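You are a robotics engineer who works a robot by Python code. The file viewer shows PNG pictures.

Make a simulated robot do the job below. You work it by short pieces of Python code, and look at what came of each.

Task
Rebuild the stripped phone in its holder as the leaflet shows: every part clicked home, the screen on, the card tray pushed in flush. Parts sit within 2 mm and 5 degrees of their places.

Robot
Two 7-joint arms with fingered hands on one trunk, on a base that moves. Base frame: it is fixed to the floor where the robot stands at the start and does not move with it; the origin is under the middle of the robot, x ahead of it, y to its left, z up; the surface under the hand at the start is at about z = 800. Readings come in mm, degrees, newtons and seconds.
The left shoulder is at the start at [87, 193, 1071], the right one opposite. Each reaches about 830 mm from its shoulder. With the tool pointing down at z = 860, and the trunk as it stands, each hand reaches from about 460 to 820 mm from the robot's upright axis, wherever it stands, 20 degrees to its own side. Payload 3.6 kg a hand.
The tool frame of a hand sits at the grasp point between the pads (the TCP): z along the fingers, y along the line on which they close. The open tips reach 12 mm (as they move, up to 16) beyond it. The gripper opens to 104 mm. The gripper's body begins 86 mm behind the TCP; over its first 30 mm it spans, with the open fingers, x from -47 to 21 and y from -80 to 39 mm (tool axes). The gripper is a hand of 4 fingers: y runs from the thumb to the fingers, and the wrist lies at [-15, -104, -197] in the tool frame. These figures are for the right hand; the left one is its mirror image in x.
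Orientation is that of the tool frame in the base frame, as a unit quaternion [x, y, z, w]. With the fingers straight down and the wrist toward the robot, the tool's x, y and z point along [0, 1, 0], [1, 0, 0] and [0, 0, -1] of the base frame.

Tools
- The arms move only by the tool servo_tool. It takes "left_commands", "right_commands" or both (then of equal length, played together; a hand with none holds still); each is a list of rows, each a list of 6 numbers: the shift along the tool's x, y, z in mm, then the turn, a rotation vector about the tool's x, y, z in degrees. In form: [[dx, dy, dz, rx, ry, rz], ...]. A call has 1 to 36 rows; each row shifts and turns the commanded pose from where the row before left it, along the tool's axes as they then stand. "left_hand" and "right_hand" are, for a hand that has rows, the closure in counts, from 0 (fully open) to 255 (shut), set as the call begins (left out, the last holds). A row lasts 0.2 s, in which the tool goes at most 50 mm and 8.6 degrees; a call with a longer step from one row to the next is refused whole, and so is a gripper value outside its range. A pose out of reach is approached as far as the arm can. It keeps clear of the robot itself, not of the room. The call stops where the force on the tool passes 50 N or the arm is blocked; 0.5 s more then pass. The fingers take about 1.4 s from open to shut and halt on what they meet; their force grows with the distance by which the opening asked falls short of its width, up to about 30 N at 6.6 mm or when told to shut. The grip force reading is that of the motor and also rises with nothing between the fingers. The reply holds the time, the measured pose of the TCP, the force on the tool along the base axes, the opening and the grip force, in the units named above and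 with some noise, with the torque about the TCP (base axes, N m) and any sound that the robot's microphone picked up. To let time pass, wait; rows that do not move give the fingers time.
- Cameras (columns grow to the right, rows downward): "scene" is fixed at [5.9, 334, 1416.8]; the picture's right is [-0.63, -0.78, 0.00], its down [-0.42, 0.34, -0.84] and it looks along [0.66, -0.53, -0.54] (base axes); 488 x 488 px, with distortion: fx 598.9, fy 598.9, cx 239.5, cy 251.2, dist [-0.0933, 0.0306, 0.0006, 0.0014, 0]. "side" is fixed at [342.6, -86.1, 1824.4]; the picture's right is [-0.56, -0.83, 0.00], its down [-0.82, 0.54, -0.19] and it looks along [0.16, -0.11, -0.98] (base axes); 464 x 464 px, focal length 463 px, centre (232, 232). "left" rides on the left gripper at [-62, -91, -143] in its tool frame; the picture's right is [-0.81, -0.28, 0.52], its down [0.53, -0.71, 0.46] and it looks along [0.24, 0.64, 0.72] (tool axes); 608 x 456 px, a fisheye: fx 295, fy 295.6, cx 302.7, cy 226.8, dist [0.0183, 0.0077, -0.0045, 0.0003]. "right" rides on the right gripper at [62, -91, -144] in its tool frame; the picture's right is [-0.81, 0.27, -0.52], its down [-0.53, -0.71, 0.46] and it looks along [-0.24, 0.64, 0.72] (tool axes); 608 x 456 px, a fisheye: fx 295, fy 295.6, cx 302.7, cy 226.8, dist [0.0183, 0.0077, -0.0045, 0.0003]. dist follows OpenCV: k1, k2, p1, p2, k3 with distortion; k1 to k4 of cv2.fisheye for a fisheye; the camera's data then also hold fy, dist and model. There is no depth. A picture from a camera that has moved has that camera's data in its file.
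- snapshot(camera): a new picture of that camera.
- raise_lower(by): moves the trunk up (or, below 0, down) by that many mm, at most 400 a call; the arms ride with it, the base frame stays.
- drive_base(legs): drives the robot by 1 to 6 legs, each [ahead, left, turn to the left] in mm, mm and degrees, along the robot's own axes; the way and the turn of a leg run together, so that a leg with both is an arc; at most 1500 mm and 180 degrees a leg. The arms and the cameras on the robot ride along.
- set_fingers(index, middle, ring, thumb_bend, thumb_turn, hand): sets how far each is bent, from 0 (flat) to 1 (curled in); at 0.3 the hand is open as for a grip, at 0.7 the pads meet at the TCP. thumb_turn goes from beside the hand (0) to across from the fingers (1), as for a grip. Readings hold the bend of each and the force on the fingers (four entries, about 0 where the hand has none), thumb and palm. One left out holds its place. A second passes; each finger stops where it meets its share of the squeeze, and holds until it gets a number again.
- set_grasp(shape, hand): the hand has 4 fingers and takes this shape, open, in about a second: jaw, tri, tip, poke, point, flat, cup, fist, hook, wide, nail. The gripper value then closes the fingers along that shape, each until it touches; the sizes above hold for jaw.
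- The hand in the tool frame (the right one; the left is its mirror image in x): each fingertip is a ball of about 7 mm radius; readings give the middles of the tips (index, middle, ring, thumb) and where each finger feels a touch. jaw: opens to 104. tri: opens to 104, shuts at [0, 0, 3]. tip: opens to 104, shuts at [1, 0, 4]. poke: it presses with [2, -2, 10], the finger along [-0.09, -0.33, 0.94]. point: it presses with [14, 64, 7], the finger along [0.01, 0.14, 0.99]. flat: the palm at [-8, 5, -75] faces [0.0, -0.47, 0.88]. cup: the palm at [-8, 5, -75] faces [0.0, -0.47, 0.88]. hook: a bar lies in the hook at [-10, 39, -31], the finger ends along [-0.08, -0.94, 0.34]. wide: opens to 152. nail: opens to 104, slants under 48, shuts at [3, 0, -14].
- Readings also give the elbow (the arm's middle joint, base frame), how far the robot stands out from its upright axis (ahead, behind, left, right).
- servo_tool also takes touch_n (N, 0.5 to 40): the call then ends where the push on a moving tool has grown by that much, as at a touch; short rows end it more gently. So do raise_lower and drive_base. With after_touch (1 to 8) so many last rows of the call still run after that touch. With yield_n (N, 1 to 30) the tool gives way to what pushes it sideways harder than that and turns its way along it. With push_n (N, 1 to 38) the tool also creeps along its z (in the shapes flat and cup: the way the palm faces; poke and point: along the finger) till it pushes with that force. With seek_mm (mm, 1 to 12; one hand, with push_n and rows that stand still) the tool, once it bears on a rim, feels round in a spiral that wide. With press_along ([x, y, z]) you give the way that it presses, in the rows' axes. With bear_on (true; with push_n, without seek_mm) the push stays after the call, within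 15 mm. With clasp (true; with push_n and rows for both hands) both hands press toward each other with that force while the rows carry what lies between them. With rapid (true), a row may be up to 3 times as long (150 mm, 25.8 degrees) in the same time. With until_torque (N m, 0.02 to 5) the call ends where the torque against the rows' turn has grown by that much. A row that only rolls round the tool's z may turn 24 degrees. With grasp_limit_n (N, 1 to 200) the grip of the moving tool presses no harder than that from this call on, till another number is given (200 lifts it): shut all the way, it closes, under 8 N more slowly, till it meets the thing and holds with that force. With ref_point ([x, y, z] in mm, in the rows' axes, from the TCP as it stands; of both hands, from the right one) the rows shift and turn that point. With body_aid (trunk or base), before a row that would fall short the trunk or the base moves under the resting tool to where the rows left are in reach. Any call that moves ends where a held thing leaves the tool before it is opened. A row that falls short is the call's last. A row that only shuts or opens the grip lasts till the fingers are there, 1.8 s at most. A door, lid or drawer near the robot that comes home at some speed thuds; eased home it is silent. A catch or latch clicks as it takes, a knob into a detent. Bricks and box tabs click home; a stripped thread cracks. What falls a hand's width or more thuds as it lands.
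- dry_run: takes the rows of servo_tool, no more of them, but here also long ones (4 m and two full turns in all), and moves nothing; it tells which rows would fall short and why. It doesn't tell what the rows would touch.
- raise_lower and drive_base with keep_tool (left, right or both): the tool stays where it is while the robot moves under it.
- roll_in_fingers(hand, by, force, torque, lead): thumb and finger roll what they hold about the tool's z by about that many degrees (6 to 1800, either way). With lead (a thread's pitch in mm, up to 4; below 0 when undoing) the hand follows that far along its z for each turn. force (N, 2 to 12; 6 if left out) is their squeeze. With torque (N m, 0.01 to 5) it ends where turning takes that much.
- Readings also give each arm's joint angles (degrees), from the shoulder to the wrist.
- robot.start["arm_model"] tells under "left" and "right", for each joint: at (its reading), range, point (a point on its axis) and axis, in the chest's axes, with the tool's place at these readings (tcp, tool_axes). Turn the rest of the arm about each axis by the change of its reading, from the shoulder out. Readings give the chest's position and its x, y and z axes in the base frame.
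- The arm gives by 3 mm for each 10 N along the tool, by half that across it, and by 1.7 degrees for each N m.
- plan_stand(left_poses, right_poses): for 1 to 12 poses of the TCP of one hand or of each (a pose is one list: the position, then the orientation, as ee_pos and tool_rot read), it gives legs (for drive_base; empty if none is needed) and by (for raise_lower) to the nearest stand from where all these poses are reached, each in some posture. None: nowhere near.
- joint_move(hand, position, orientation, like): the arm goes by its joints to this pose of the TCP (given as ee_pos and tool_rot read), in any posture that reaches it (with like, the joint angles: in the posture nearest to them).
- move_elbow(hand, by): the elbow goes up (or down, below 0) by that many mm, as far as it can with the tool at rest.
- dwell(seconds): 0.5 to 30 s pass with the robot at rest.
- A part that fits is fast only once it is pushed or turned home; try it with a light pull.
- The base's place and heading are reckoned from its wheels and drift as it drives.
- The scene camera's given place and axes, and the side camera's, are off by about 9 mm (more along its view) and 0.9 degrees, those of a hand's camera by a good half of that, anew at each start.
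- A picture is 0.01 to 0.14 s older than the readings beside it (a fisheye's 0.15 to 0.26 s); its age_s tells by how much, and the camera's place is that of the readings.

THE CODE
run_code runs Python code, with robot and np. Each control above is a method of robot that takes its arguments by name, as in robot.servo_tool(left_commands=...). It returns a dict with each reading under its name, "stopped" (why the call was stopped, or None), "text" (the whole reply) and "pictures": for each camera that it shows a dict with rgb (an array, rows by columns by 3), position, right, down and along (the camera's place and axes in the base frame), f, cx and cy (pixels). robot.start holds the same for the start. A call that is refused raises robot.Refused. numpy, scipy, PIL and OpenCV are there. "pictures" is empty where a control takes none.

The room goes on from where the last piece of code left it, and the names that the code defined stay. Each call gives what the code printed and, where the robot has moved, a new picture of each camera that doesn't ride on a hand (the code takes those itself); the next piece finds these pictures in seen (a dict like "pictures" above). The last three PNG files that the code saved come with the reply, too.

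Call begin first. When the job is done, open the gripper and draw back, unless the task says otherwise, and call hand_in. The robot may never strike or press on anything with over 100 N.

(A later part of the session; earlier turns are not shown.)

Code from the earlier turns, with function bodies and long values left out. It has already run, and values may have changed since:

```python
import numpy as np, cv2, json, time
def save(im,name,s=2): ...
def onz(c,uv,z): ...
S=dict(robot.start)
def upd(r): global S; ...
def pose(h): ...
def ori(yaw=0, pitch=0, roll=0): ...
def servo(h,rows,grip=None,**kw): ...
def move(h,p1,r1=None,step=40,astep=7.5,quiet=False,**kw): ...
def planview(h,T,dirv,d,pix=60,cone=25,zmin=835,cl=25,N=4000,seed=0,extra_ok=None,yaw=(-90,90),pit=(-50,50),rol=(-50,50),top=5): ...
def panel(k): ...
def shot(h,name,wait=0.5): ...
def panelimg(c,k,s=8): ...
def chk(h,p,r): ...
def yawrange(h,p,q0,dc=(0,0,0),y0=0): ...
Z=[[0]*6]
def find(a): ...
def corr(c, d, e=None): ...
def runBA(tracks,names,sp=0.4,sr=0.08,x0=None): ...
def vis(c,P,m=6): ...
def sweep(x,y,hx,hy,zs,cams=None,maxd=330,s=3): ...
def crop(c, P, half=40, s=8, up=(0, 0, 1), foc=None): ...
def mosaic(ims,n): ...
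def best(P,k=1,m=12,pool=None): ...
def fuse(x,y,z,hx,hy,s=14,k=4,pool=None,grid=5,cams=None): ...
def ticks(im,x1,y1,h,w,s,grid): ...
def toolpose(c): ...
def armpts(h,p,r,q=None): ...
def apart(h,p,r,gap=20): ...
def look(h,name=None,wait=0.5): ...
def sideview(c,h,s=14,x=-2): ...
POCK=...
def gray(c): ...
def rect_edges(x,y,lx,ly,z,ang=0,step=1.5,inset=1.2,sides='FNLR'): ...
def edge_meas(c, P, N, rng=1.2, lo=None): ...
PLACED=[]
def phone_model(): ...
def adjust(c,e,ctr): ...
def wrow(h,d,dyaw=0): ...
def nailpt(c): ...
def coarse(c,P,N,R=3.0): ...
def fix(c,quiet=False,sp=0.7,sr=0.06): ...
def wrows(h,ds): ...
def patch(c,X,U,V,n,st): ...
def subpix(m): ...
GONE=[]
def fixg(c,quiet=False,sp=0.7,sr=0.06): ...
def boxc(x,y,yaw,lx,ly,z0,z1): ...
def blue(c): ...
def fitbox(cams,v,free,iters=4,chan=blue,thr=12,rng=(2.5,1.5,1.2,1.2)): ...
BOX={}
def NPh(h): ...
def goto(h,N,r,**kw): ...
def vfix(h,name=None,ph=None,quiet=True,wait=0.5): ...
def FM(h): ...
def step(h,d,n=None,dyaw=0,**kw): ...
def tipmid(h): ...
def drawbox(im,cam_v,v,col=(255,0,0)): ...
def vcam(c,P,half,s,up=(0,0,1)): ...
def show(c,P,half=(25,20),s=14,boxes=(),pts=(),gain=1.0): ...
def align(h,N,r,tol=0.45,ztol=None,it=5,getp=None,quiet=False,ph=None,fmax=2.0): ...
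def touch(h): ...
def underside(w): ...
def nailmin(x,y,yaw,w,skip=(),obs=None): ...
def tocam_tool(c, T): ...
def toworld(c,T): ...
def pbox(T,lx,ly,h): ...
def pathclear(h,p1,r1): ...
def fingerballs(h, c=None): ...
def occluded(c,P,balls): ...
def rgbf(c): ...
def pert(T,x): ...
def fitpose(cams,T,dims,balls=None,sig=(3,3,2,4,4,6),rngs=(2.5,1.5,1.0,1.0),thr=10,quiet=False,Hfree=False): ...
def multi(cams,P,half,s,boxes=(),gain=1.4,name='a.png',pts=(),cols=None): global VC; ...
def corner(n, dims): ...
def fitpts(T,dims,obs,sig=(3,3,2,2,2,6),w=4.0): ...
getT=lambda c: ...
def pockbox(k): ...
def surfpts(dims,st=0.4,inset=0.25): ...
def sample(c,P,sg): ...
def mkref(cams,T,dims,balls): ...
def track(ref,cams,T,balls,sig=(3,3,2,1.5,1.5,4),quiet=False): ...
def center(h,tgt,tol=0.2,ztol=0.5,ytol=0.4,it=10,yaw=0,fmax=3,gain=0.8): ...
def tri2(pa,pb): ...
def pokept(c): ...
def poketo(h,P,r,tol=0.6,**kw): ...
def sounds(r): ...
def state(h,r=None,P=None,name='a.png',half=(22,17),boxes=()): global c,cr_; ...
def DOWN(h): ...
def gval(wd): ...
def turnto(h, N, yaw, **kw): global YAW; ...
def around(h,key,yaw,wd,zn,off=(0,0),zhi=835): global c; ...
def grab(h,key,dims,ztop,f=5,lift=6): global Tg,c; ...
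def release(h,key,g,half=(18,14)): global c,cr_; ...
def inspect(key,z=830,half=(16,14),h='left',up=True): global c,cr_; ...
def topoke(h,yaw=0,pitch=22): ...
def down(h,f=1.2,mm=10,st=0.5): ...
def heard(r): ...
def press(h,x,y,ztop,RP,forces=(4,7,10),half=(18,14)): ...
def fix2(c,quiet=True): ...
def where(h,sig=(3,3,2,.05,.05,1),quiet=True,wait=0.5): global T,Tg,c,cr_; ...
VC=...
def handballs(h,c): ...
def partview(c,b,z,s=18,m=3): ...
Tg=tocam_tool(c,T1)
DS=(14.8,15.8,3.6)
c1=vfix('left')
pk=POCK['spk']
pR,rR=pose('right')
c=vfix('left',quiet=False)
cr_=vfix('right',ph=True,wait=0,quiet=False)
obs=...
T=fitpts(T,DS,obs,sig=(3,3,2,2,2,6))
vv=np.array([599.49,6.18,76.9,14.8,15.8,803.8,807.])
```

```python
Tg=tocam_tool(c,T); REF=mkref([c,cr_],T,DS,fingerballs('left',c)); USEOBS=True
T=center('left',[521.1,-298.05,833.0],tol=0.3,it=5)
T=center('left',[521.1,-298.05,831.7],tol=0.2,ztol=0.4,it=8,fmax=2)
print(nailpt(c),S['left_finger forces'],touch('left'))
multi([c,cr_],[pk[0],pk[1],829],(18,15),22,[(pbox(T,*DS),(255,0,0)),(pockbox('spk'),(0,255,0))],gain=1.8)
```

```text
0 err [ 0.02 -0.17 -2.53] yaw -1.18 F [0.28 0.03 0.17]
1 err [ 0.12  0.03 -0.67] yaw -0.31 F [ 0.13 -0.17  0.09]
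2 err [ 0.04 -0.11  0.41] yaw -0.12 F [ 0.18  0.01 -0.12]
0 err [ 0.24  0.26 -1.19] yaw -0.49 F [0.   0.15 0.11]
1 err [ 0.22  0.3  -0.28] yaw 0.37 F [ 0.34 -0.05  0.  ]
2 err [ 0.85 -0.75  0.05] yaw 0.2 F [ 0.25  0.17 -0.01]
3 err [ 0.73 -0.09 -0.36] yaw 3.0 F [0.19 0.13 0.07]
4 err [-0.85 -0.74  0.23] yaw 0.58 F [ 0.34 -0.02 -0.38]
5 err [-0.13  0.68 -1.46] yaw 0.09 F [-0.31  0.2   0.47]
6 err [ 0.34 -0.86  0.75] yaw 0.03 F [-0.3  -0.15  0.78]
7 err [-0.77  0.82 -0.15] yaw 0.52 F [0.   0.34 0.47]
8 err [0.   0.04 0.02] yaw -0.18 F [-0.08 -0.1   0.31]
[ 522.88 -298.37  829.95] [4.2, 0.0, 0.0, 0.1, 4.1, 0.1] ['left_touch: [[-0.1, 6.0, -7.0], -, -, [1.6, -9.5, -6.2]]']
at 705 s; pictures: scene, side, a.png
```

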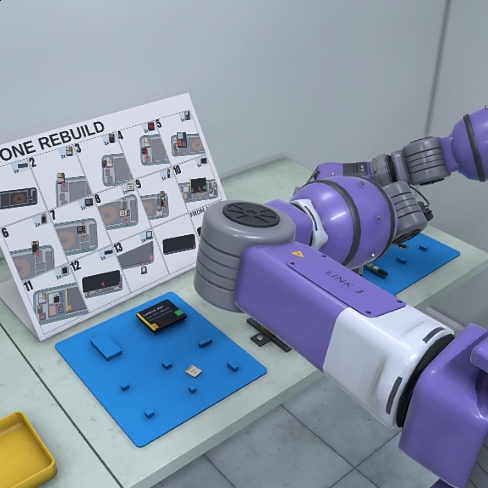

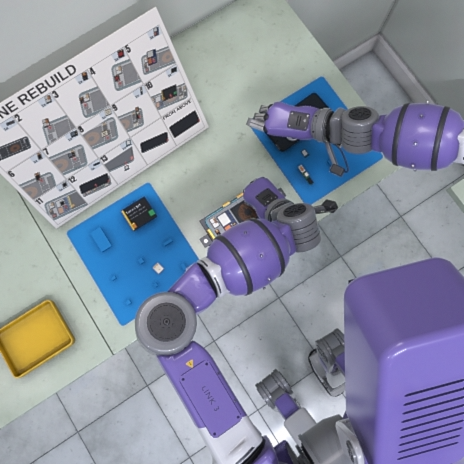

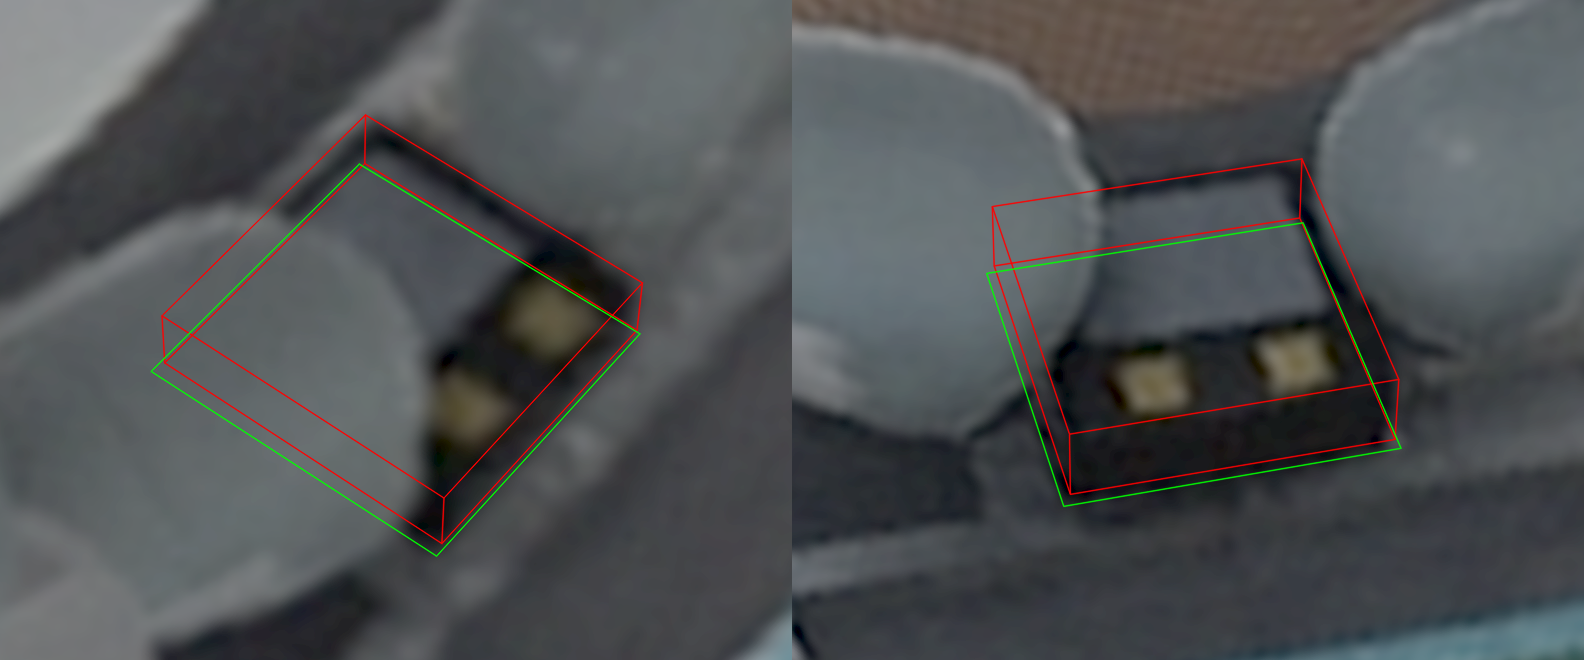

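```python
release('left','spk',gval(15),half=(18,15))
import shutil; shutil.copy('a.png','c.png')
inspect('spk',z=829.3,half=(16,14))
```

```text
16.0 [0.0, 0.0, 0.0, 0.1, 0.0, 0.0] []
[ 523.17 -298.    829.52]
[ 492.48 -310.7   988.15]
at 709 s; pictures: scene, side, c.png, b.png, a.png
```

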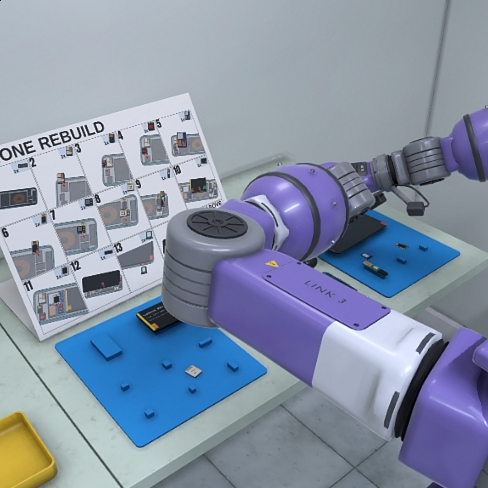

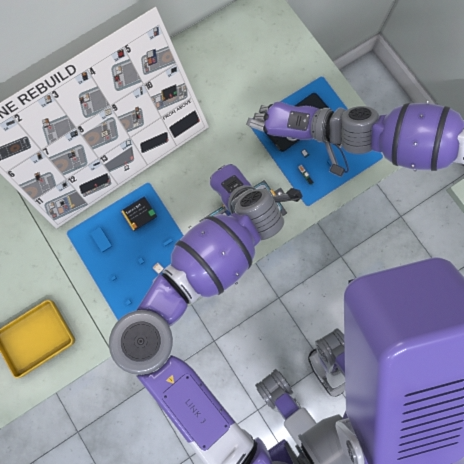

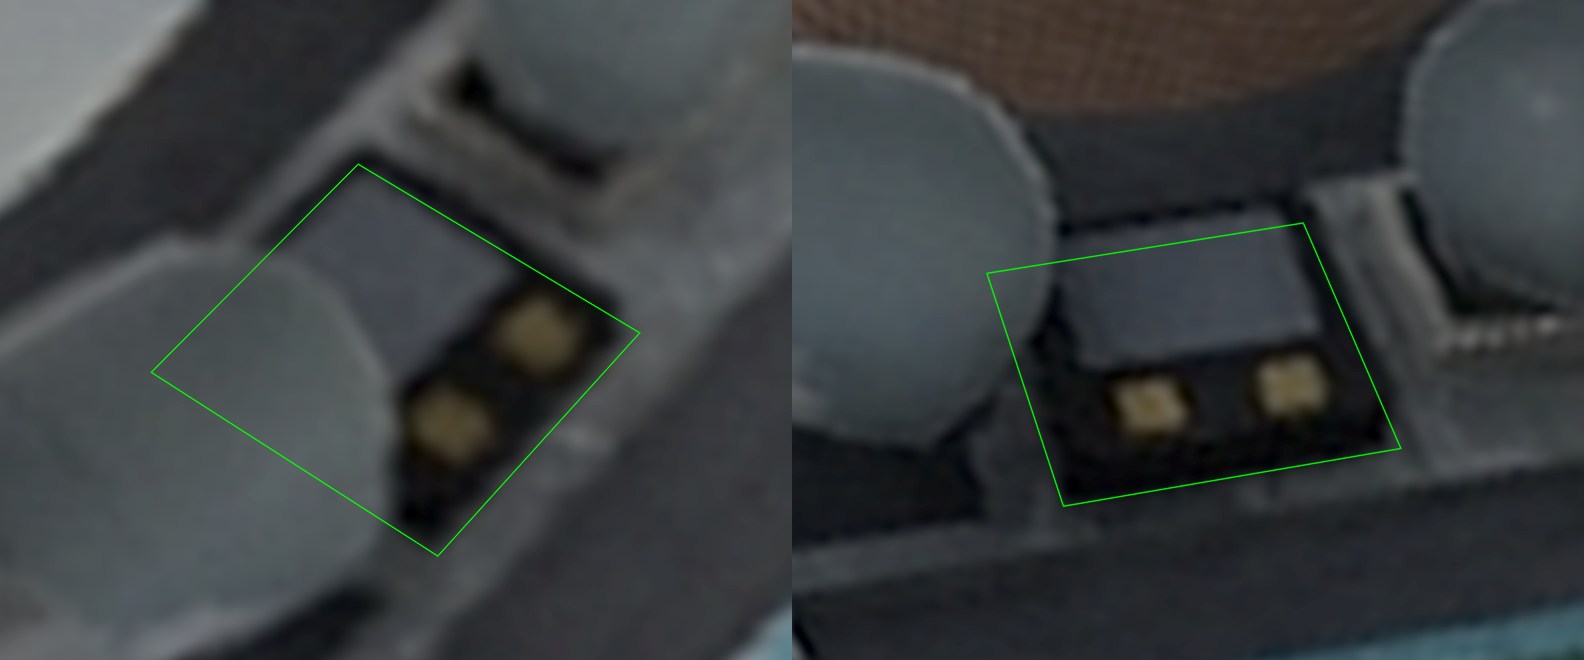

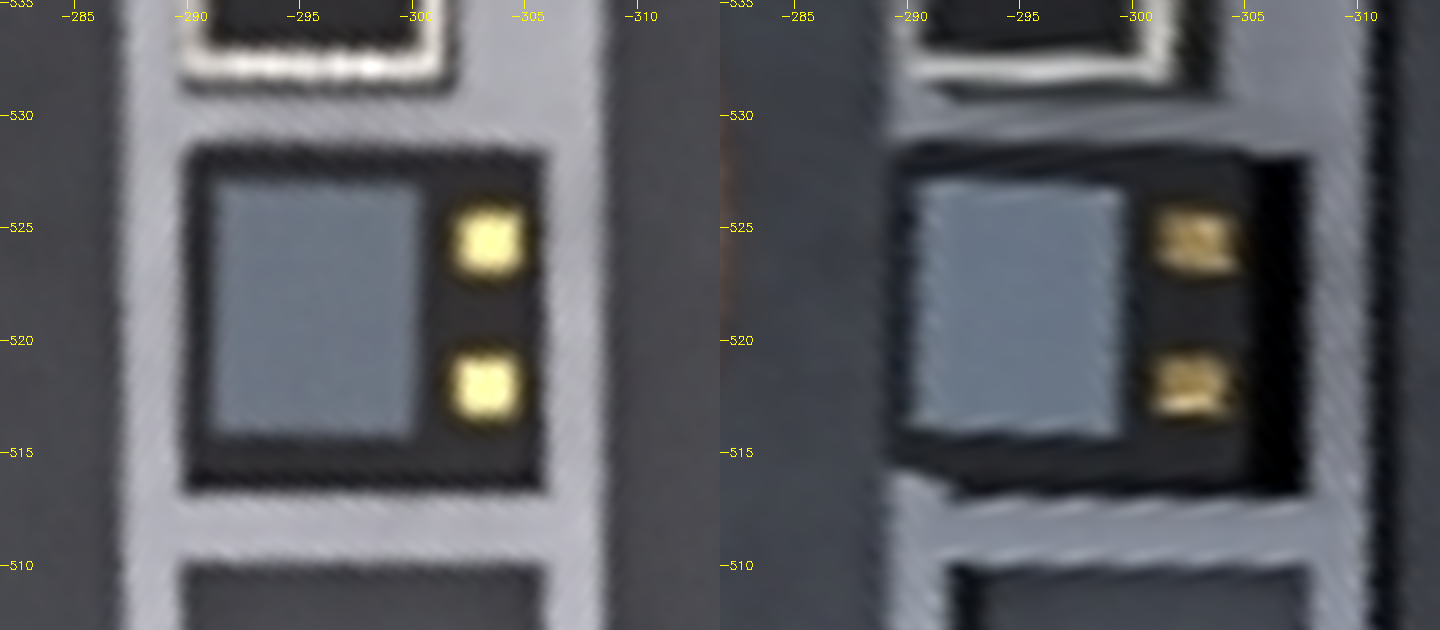

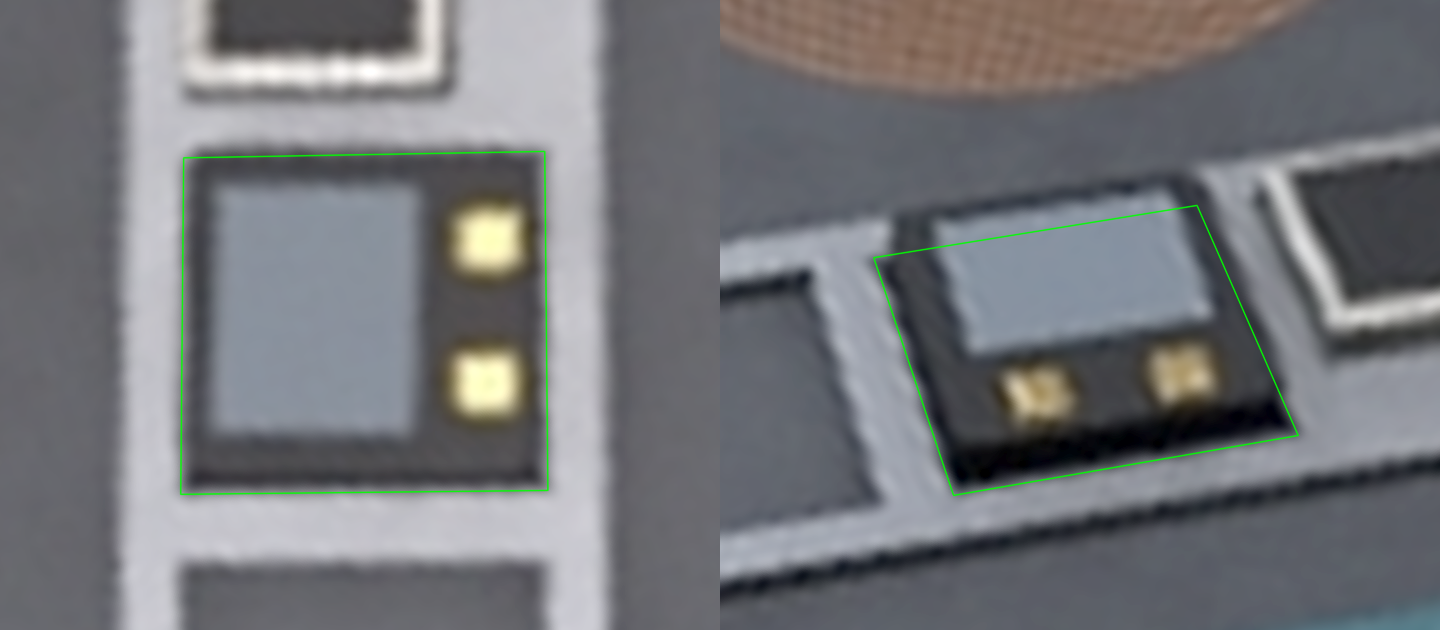

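```python
RP=topoke('left')
ok=press('left',521.1,-297.5,830.1,RP); print(ok)
```

```text
align left 3 at [ 521.86 -297.34  835.13] err [-0.76 -0.16 -0.03] ypr [ 0.27 21.97 -0.67] F [-0.21  0.02  0.29]
tip [ 521.57 -298.65  829.27] F [0.44 0.24 0.58] [0.9, 0.0, 0.0, 0.0, 0.1, 0.0] ['left_touch: [[-2.6, -2.1, 8.8], -, -, -]'] ['heard: snap', "stopped in row 16 (left hand): the force on the tool changed by as much as was asked; the commanded pose now lies on the row's line, as far along as the tool got"]
['heard: snap']
at 722 s; pictures: scene, side, a.png
```

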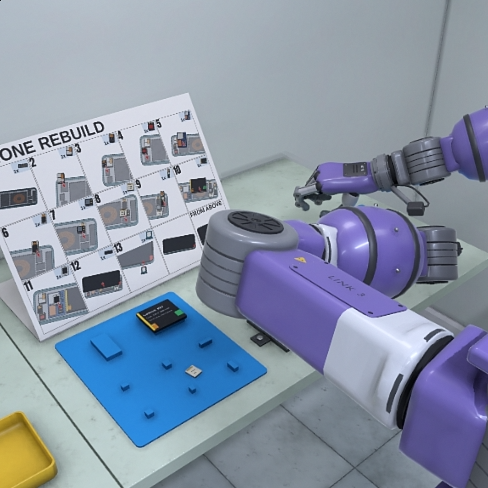

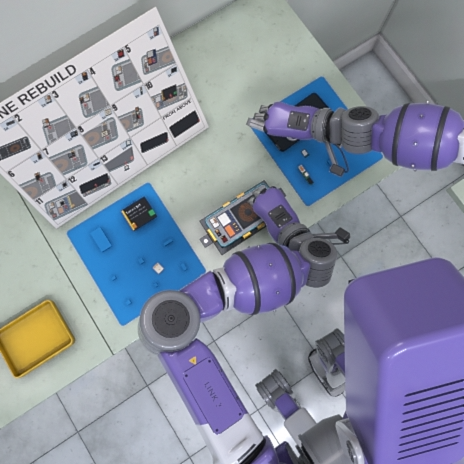

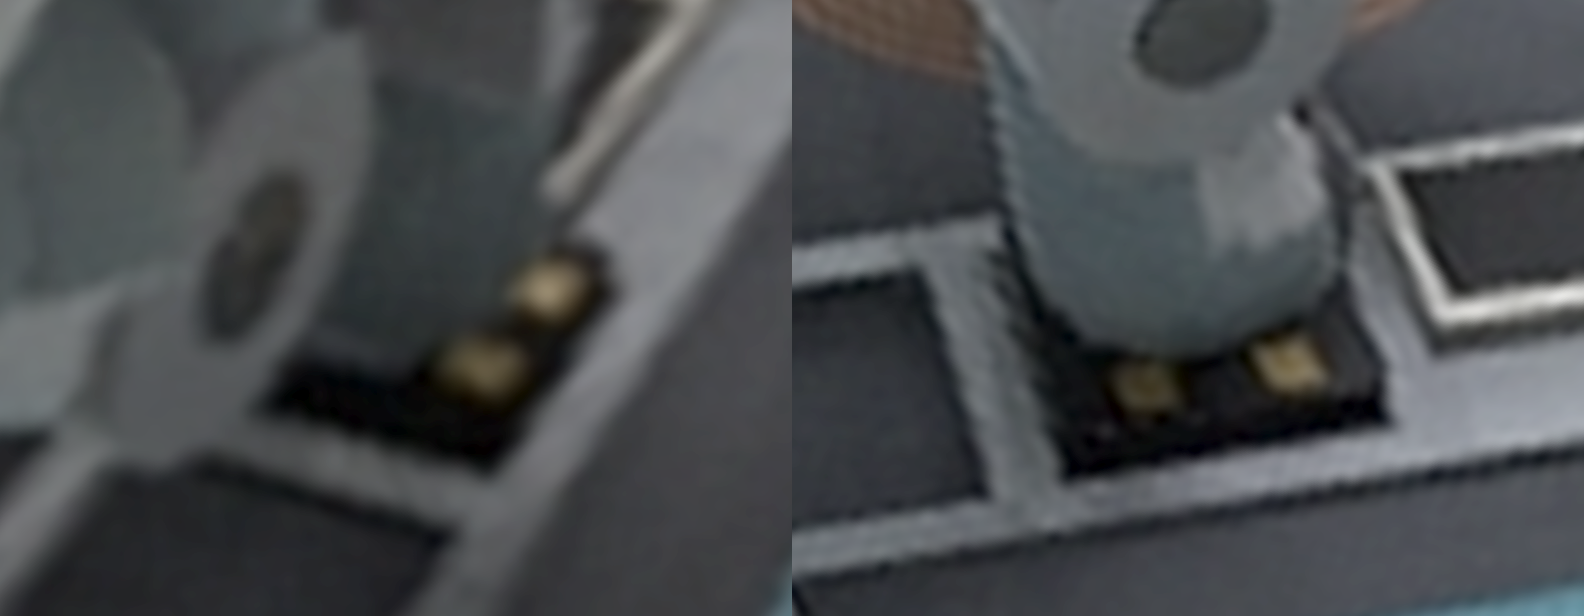

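```python
PLACED.append('spk')
inspect('spk',z=829.6,half=(22,14))
shutil.copy('b.png','c.png')
upd(robot.set_grasp(shape='nail',hand='left')); servo('left',Z*2,grip=gval(22),grasp_limit_n=5)
move('left',[580,25,865],ori(0))
GONE.append(np.array([532.2,-22,17]))
c=vfix('left',quiet=False)
b=BOX['sim']; 
save(np.hstack([partview(c,b,806.6,s=28)]),'a.png',1)
print(nailmin(b[0],b[1],b[2]-90,22,['sim']))
```

```text
[ 492.91 -312.27  989.53]
left t 729.9 p [579.6  28.1 865.7] ypr [-0.   0.1  0.1] F [0.8, 0.7, -0.5] w 23.1 g 0.1 stop None ["left joints allow a turn about the tool's z of: [150.0, -150.0]"]
fixg left [ 0.31 -0.35 -0.22  0.04  0.01 -0.03] n 68 med px 0.1
{}
at 730 s; pictures: scene, side, b.png, c.png, a.png
```

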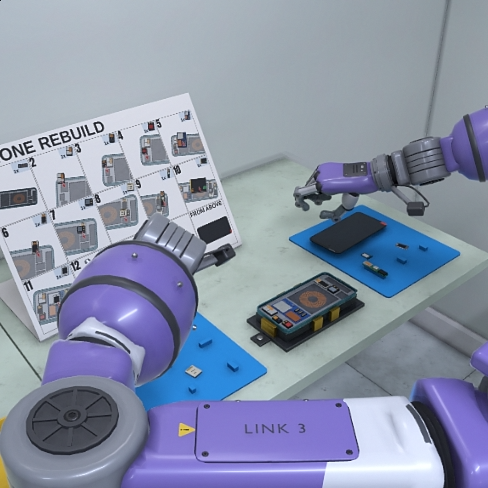

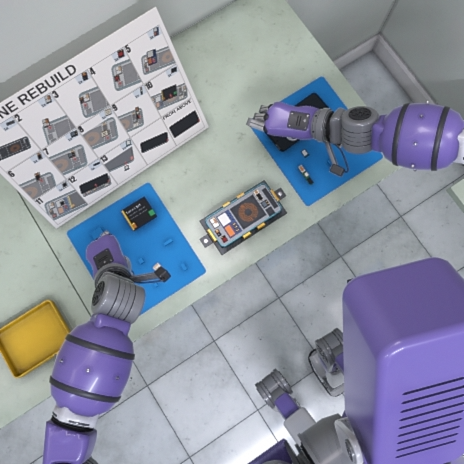

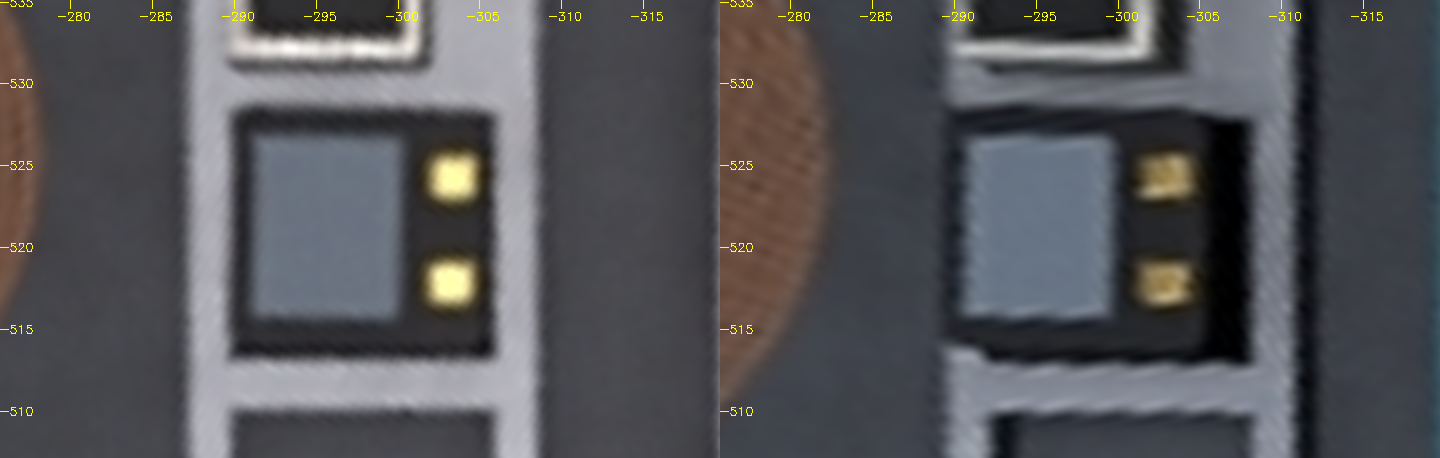

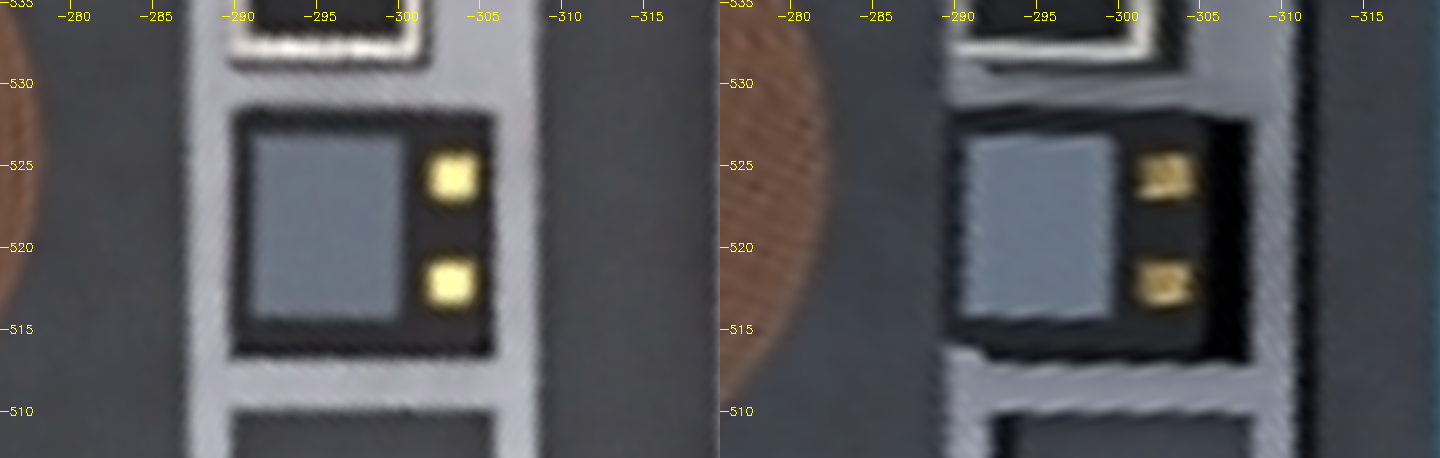

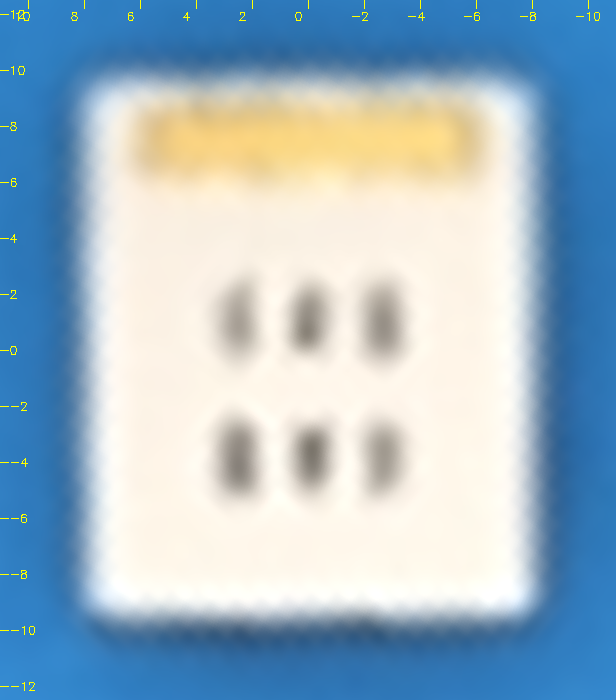

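```python
BOX.pop('spk',None)
BOX['sim'][:2]=[532.2,-22.1]
print(pathclear('left',[532,-22,840],ori(-77.4)))
around('left','sim',-77.4,22,804.7,zhi=840)
```

```text
(246, (114, 826), 'every row is in reach')
nailmin {}
left t 733.8 p [533.5 -25.1 833.6] ypr [-77.6   0.5   0.1] F [1.0, -0.5, -0.5] w 23.1 g 0.1 stop None ["left joints allow a turn about the tool's z of: [140.0, -190.0]"]
fixg failed 0
fixg failed 1
fixg failed 1
align left 2 at [531.4  -22.15 813.69] err [ 0.8   0.05 -0.99] ypr [-77.7    0.16   0.35] F [-0.16  0.03 -0.23]
fixg failed 0
fixg failed 0
align left 1 at [532.62 -22.04 805.02] err [-0.42 -0.06 -0.32] ypr [-77.19  -0.18  -0.08] F [-0.46  0.07 -0.1 ]
[[-2.4, 19.2, -12.9], [8.7, -3.9, -46.6], [25.0, -6.9, -54.5], [-1.8, -19.8, -15.2]] [0.0, 0.1, 0.1, 0.1, 0.0, 0.0] [116.2, 55.5, -91.5, 92.9, 112.5, -55.5, -50.0]
at 740 s; pictures: scene, side, a.png
```

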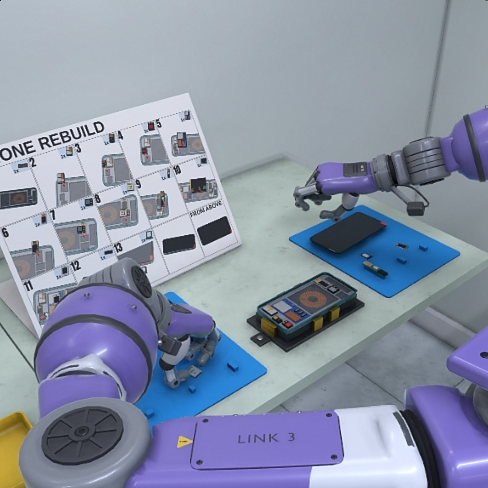

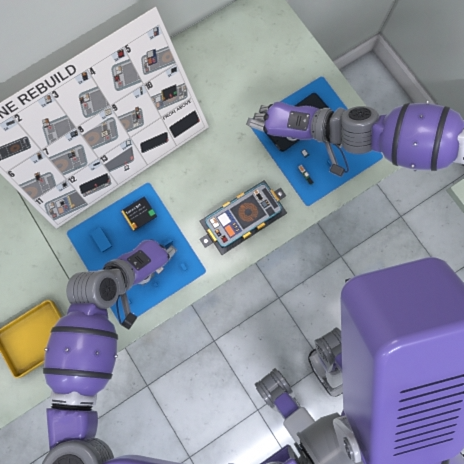

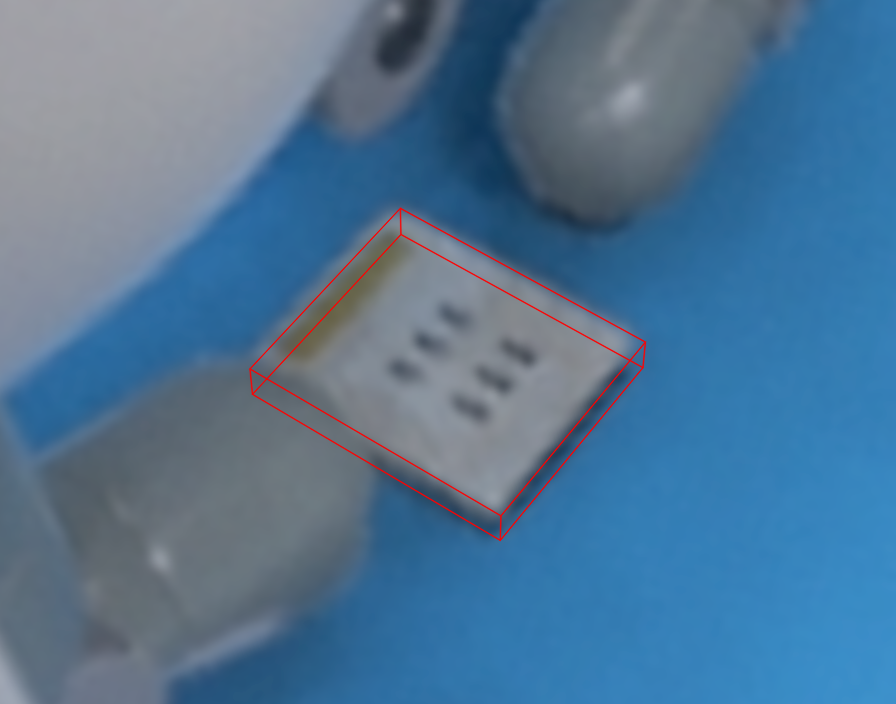

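```python
DM_=(19,16,3.2)
grab('left','sim',DM_,806.6); print(Tg[0])
```

```text
left t 742.1 p [535.2 -21.  798.6] ypr [-77.1  -0.3  -0.2] F [-0.1, -0.4, 0.5] w 10.9 g 4.7 stop None 
fixg failed 0
[[-4.1, 11.9, -12.8], [8.7, -2.5, -56.7], [25.0, -5.8, -64.4], [-4.1, -14.5, -15.5]] [5.6, 0.0, 0.0, 0.0, 5.5, 0.0] ['left_touch: [[0.3, 6.4, -8.8], -, -, [1.6, -9.3, -7.8]]']
fixg failed 1
10.8 [5.4, 0.0, 0.0, 0.0, 5.2, 0.1] ['left_touch: [[1.4, 7.7, -7.5], -, -, [1.0, -9.0, -7.0]]'] []
[-3.02 -1.3  -7.78]
at 744 s; pictures: scene, side, a.png
```

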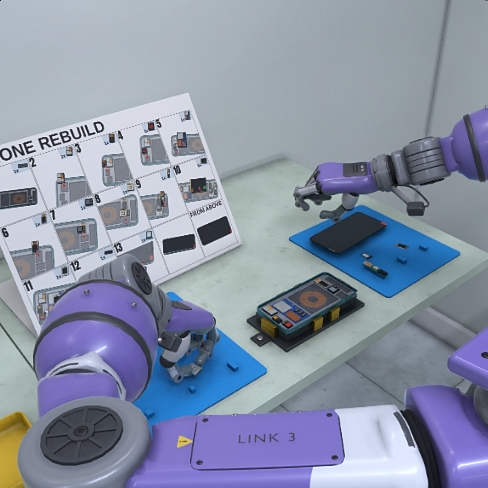

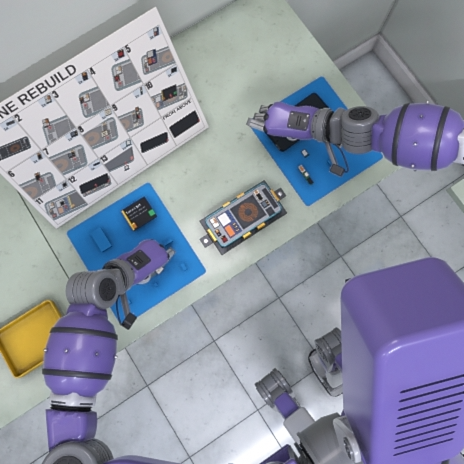

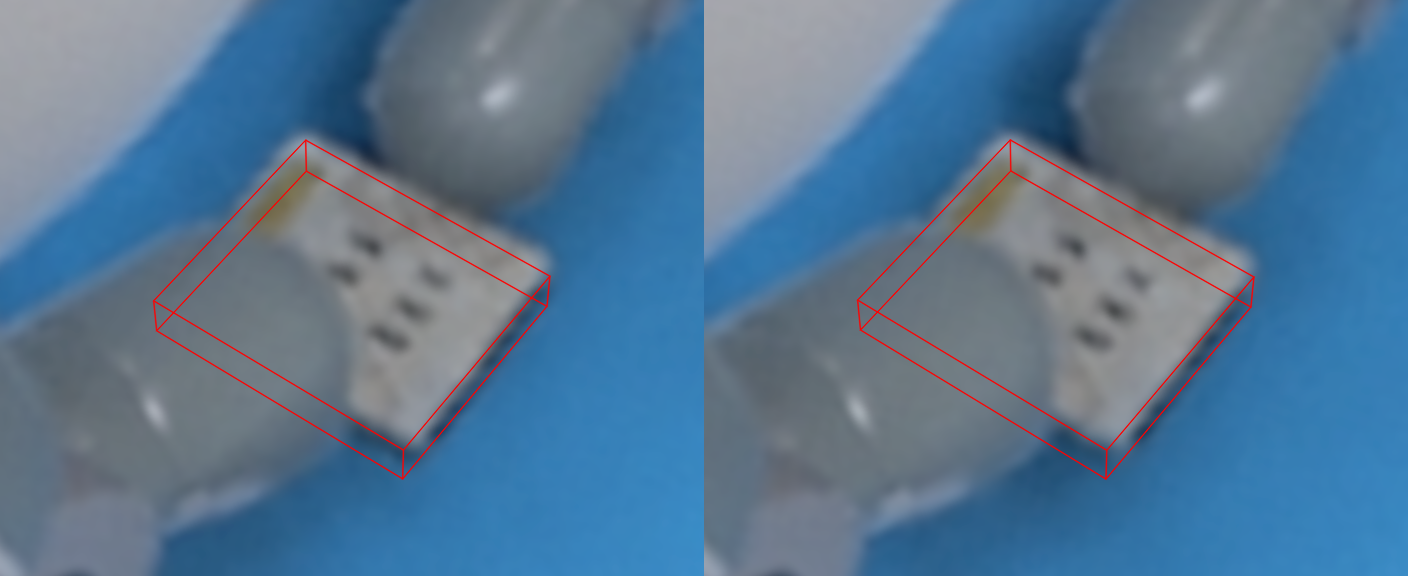

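```python
step('left',[0,0,50])
pk=POCK['sim']; print(cr_['position'])
okf=apart('left',[pk[0],pk[1],826],ori(-90),gap=25)
for dv,d in (([-0.55,0.5,-0.67],160),([0.55,0.55,-0.62],160)):
    print(dv); res=planview('right',[pk[0],pk[1],830],dv,d,pix=50,cone=18,zmin=845,extra_ok=okf,N=5000,top=3)
    globals()['res%d'%(dv[0]>0)]=res
```

```text
[ 488.78 -426.2   943.13]
[-0.55, 0.5, -0.67]
[0.55, 0.55, -0.62]
[ 594.37 -375.32  900.37] [ 42.  33. -27.] [ 65. 215.] 3 [-30. 120.  44. 125. -11. -38.  89.]
[ 598.56 -372.43  913.84] [ 58.  27. -44.] [ 76. 146.] 3 [-60. 112.  80. 125.  -1. -34.  49.]
[ 584.45 -374.34  923.67] [ 49.  34. -41.] [ 57. 196.] 8 [-33. 118.  46. 131. -15. -49.  80.]
at 746 s; pictures: scene, side
```

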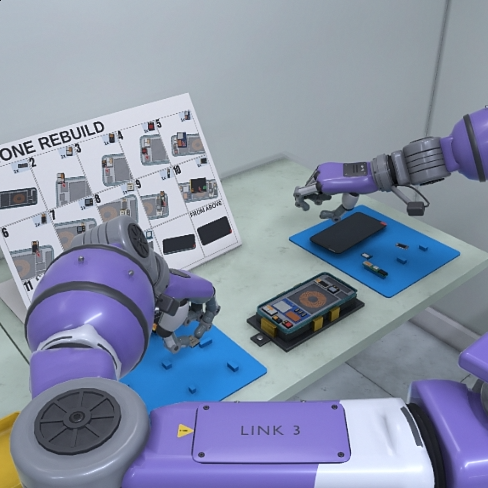

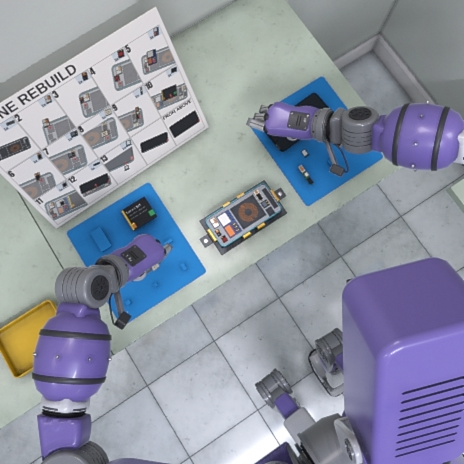

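```python
pO,rO=np.array([596,-380,900.]),ori(46,31,-27)
print(pathclear('right',pO,rO))
move('right',pO,rO)
print(pathclear('left',[pk[0],pk[1],845],ori(-90)),pathclear('left',[pk[0],pk[1],824],ori(-90)))
```

```text
(235, (104, 843), 'every row is in reach')
right t 746.5 p [ 596.3 -381.2  899.7] ypr [ 46.2  31.2 -27.1] F [0.1, -0.6, 0.1] w 22.6 g 0.1 stop None ["right joints allow a turn about the tool's z of: [130.0, -290.0]"]
(23, (171, 831), 'every row is in reach') (34, (171, 810), 'every row is in reach')
at 746 s; pictures: scene, side
```

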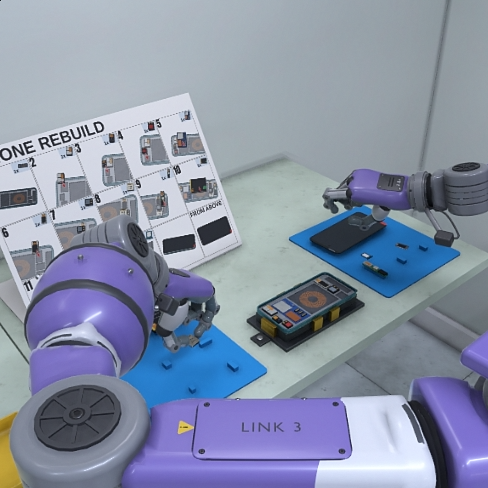

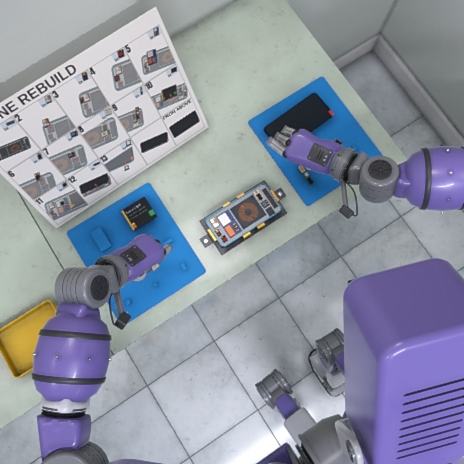

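```python
turnto('left',[pk[0]+2,pk[1]+25,858],-90)
goto('left',[pk[0]+1,pk[1]-1,842],ori(-90),quiet=True)
c=align('left',[pk[0]+0.5,pk[1]-1,836],ori(-90),tol=0.7,it=3)
c=vfix('left',quiet=False); cr_=vfix('right',ph=True,wait=0,quiet=False)
T=toworld(c,Tg); print(T[0],S['left_width'],S['left_finger forces'])
multi([c,cr_],[pk[0],pk[1],833],(20,17),20,[(pbox(T,*DM_),(255,0,0)),(pockbox('sim'),(0,255,0))])
```

```text
left t 748.4 p [ 501.6 -269.7  853.2] ypr [-90.   -0.1   0.1] F [-0.1, -0.3, 0.2] w 10.5 g 4.5 stop None ["left joints allow a turn about the tool's z of: [110.0, -200.0]"]
align left 3 at [ 500.91 -298.25  835.57] err [ 0.19 -0.45  0.43] ypr [-89.86   0.01   0.2 ] F [0.13 0.16 0.06]
fix left [-0.13 -1.02  0.2  -0.01 -0.12  0.15] n 113 65 mad 0.039
fix right [-0.03 -0.63  0.71 -0.04 -0.11  0.11] n 77 49 mad 0.081
[ 500.67 -296.91  837.09] 8.6 [4.6, 0.0, 0.0, 0.1, 4.6, 0.1]
at 754 s; pictures: scene, side, a.png
```

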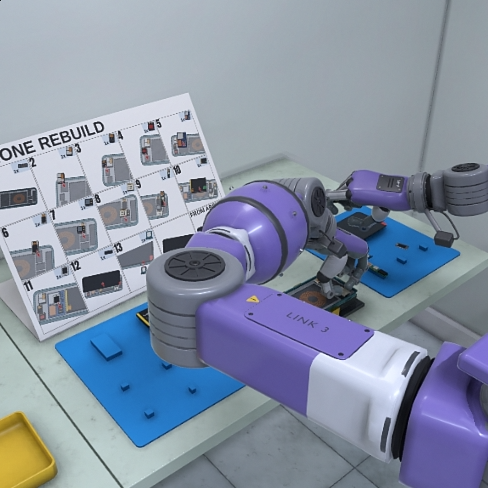

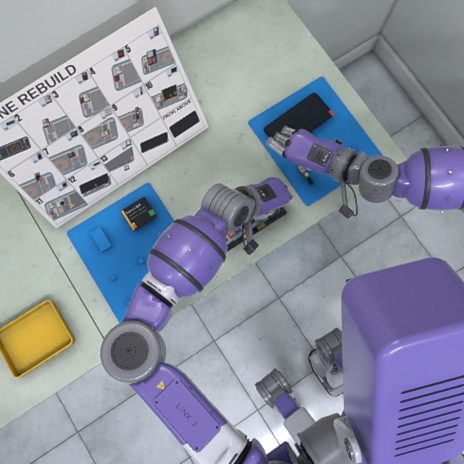

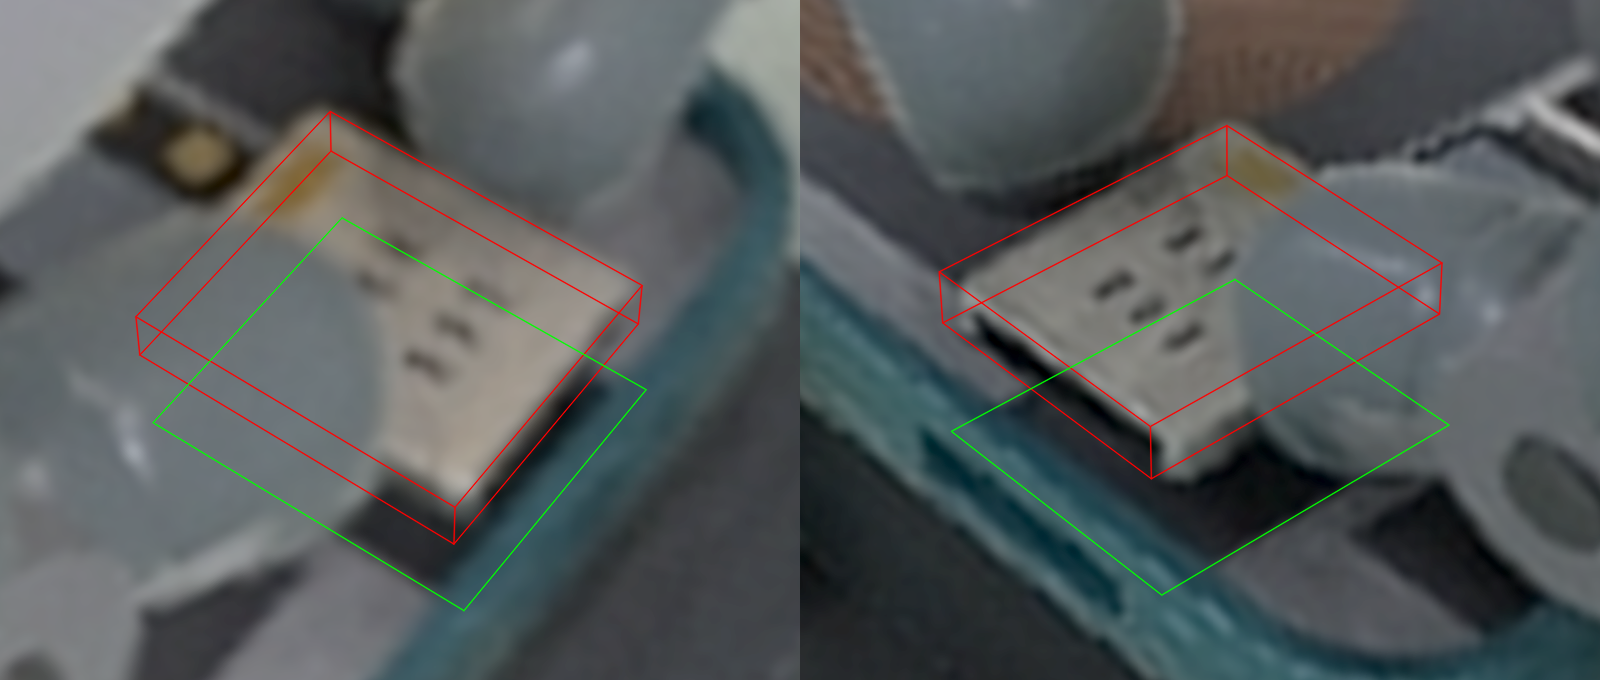

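```python
obs=[([1.1,-2.55,0],(402,243)),([1.1,0,0],(373,283)),([-3.85,-2.55,0],(485,293)),([-3.85,0,0],(455,328)),([-3.85,2.55,0],(427,364)),
([1.1,2.55,0],(1183,240)),([1.1,0,0],(1218,264)),([-3.85,2.55,0],(1113,286)),([-3.85,0,0],(1148,311)),([-3.85,-2.55,0],(1183,337)),
([9.5,8,0],(1228,120)),([-9.5,8,0],(950,285)),([-9.5,-8,0],(1160,440)),([9.5,-8,0],(322,108)),([-9.5,8,0],(455,503)),([-9.5,-8,0],(642,285))]
T=fitpts(T,DM_,obs,sig=(3,3,2,3,3,6))
multi([c,cr_],[pk[0],pk[1],833],(20,17),20,[(pbox(T,*DM_),(255,0,0))],gain=1.5)
print(S['left_fingertips'],touch('left'),nailpt(c))
```

```text
fit [ 500.99 -297.44  836.83] ypr [ 1.   -2.69  1.09] res px [-1.  7. -1. -0. -1.  5.  0.  4. -1.  2.  1.  0.  1. -0. -3. -2. -4. -3. -4. -4.  5.  2.  1. -1.  8.  3.  4. -5.  5. -3. -2. -4.]
[[-3.3, 12.3, -12.1], [8.7, -2.5, -56.7], [25.0, -5.8, -64.4], [-3.0, -14.4, -14.9]] ['left_touch: [[0.8, 7.3, -5.6], -, -, [1.9, -8.6, -7.5]]'] [ 501.09 -298.2   835.62]
at 754 s; pictures: a.png
```

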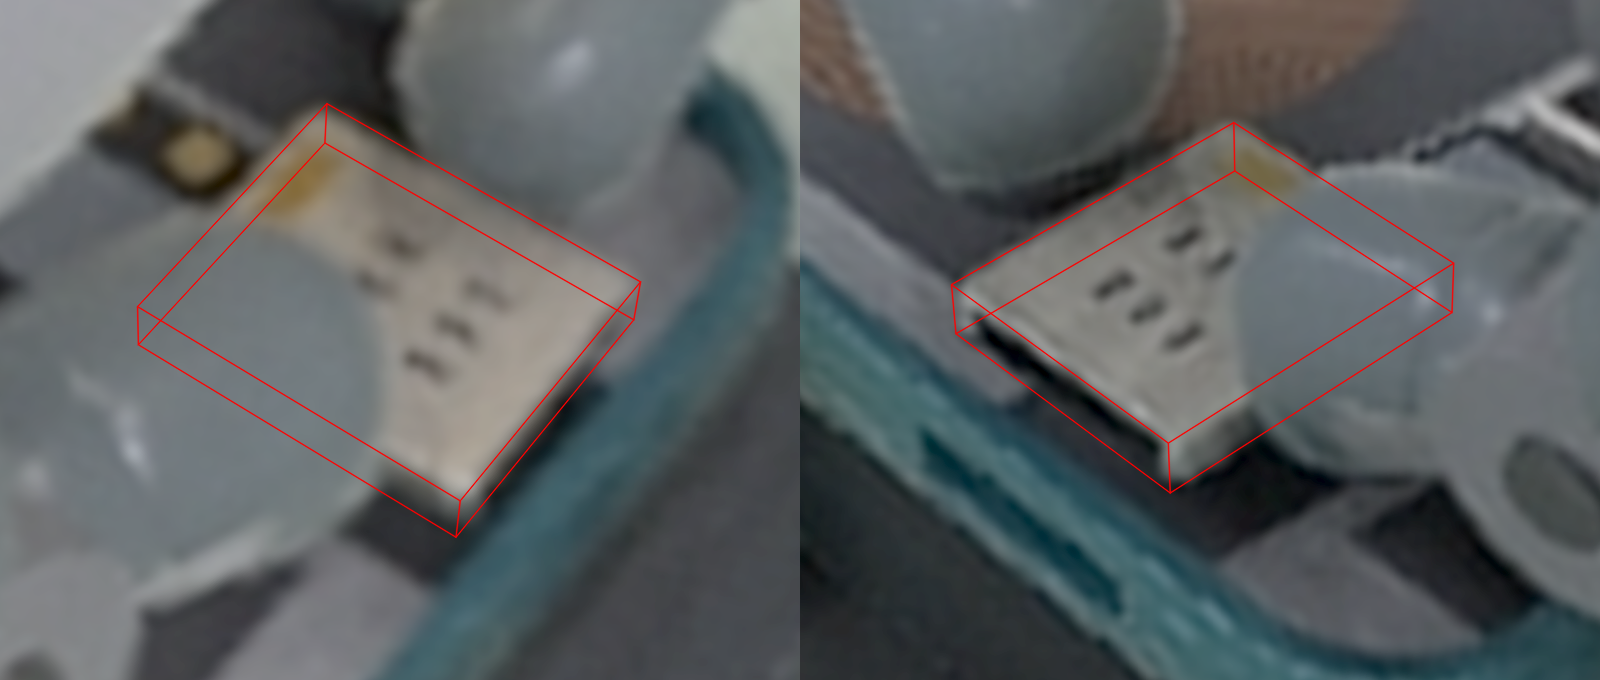

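```python
v,o=VC[1]
for px in [(925,430),(925,462),(1120,590),(1120,618)]:
    P=np.array([px[0]-o,px[1]],float)
    # ray to plane x=488.3
    A=onz(v,P,800.); Bp=v['position']; t=(488.3-Bp[0])/(A[0]-Bp[0]); print(Bp+t*(A-Bp))
Tg=tocam_tool(c,T); REF=mkref([c,cr_],T,DM_,fingerballs('left',c))
T=center('left',[501.6,-297.7,835.6],tol=0.35,it=4)
r=step('left',[0,0,-3.2],n=6,touch_n=1.2); print(r['stopped'])
T=where('left'); print(T[0],T[1].as_euler('ZYX',degrees=True),FM('left'))
multi([c,cr_],[pk[0],pk[1],830],(20,17),20,[(pbox(T,*DM_),(255,0,0)),(pockbox('sim'),(0,255,0))],gain=1.5)
```

```text
[ 488.3  -290.9   829.66]
[ 488.3  -290.72  827.46]
[ 488.3  -305.94  829.2 ]
[ 488.3  -305.9   827.36]
0 err [ 0.7  -0.26 -1.32] yaw -0.96 F [0.19 0.08 0.37]
1 err [-0.13  0.22 -0.82] yaw -1.69 F [-0.08 -0.19  0.  ]
2 err [ 0.1  -0.36 -0.65] yaw 0.89 F [0.04 0.42 0.35]
3 err [ 0.12 -0.09  0.47] yaw 0.41 F [ 0.03 -0.21  0.08]
4 err [ 0.14 -0.1   0.43] yaw -0.03 F [-0.03 -0.37 -0.18]
None
[ 502.55 -297.93  831.87] [ 0.16 -2.7   1.02] [-0.13 -0.04 -0.56]
at 761 s; pictures: scene, side, a.png
```

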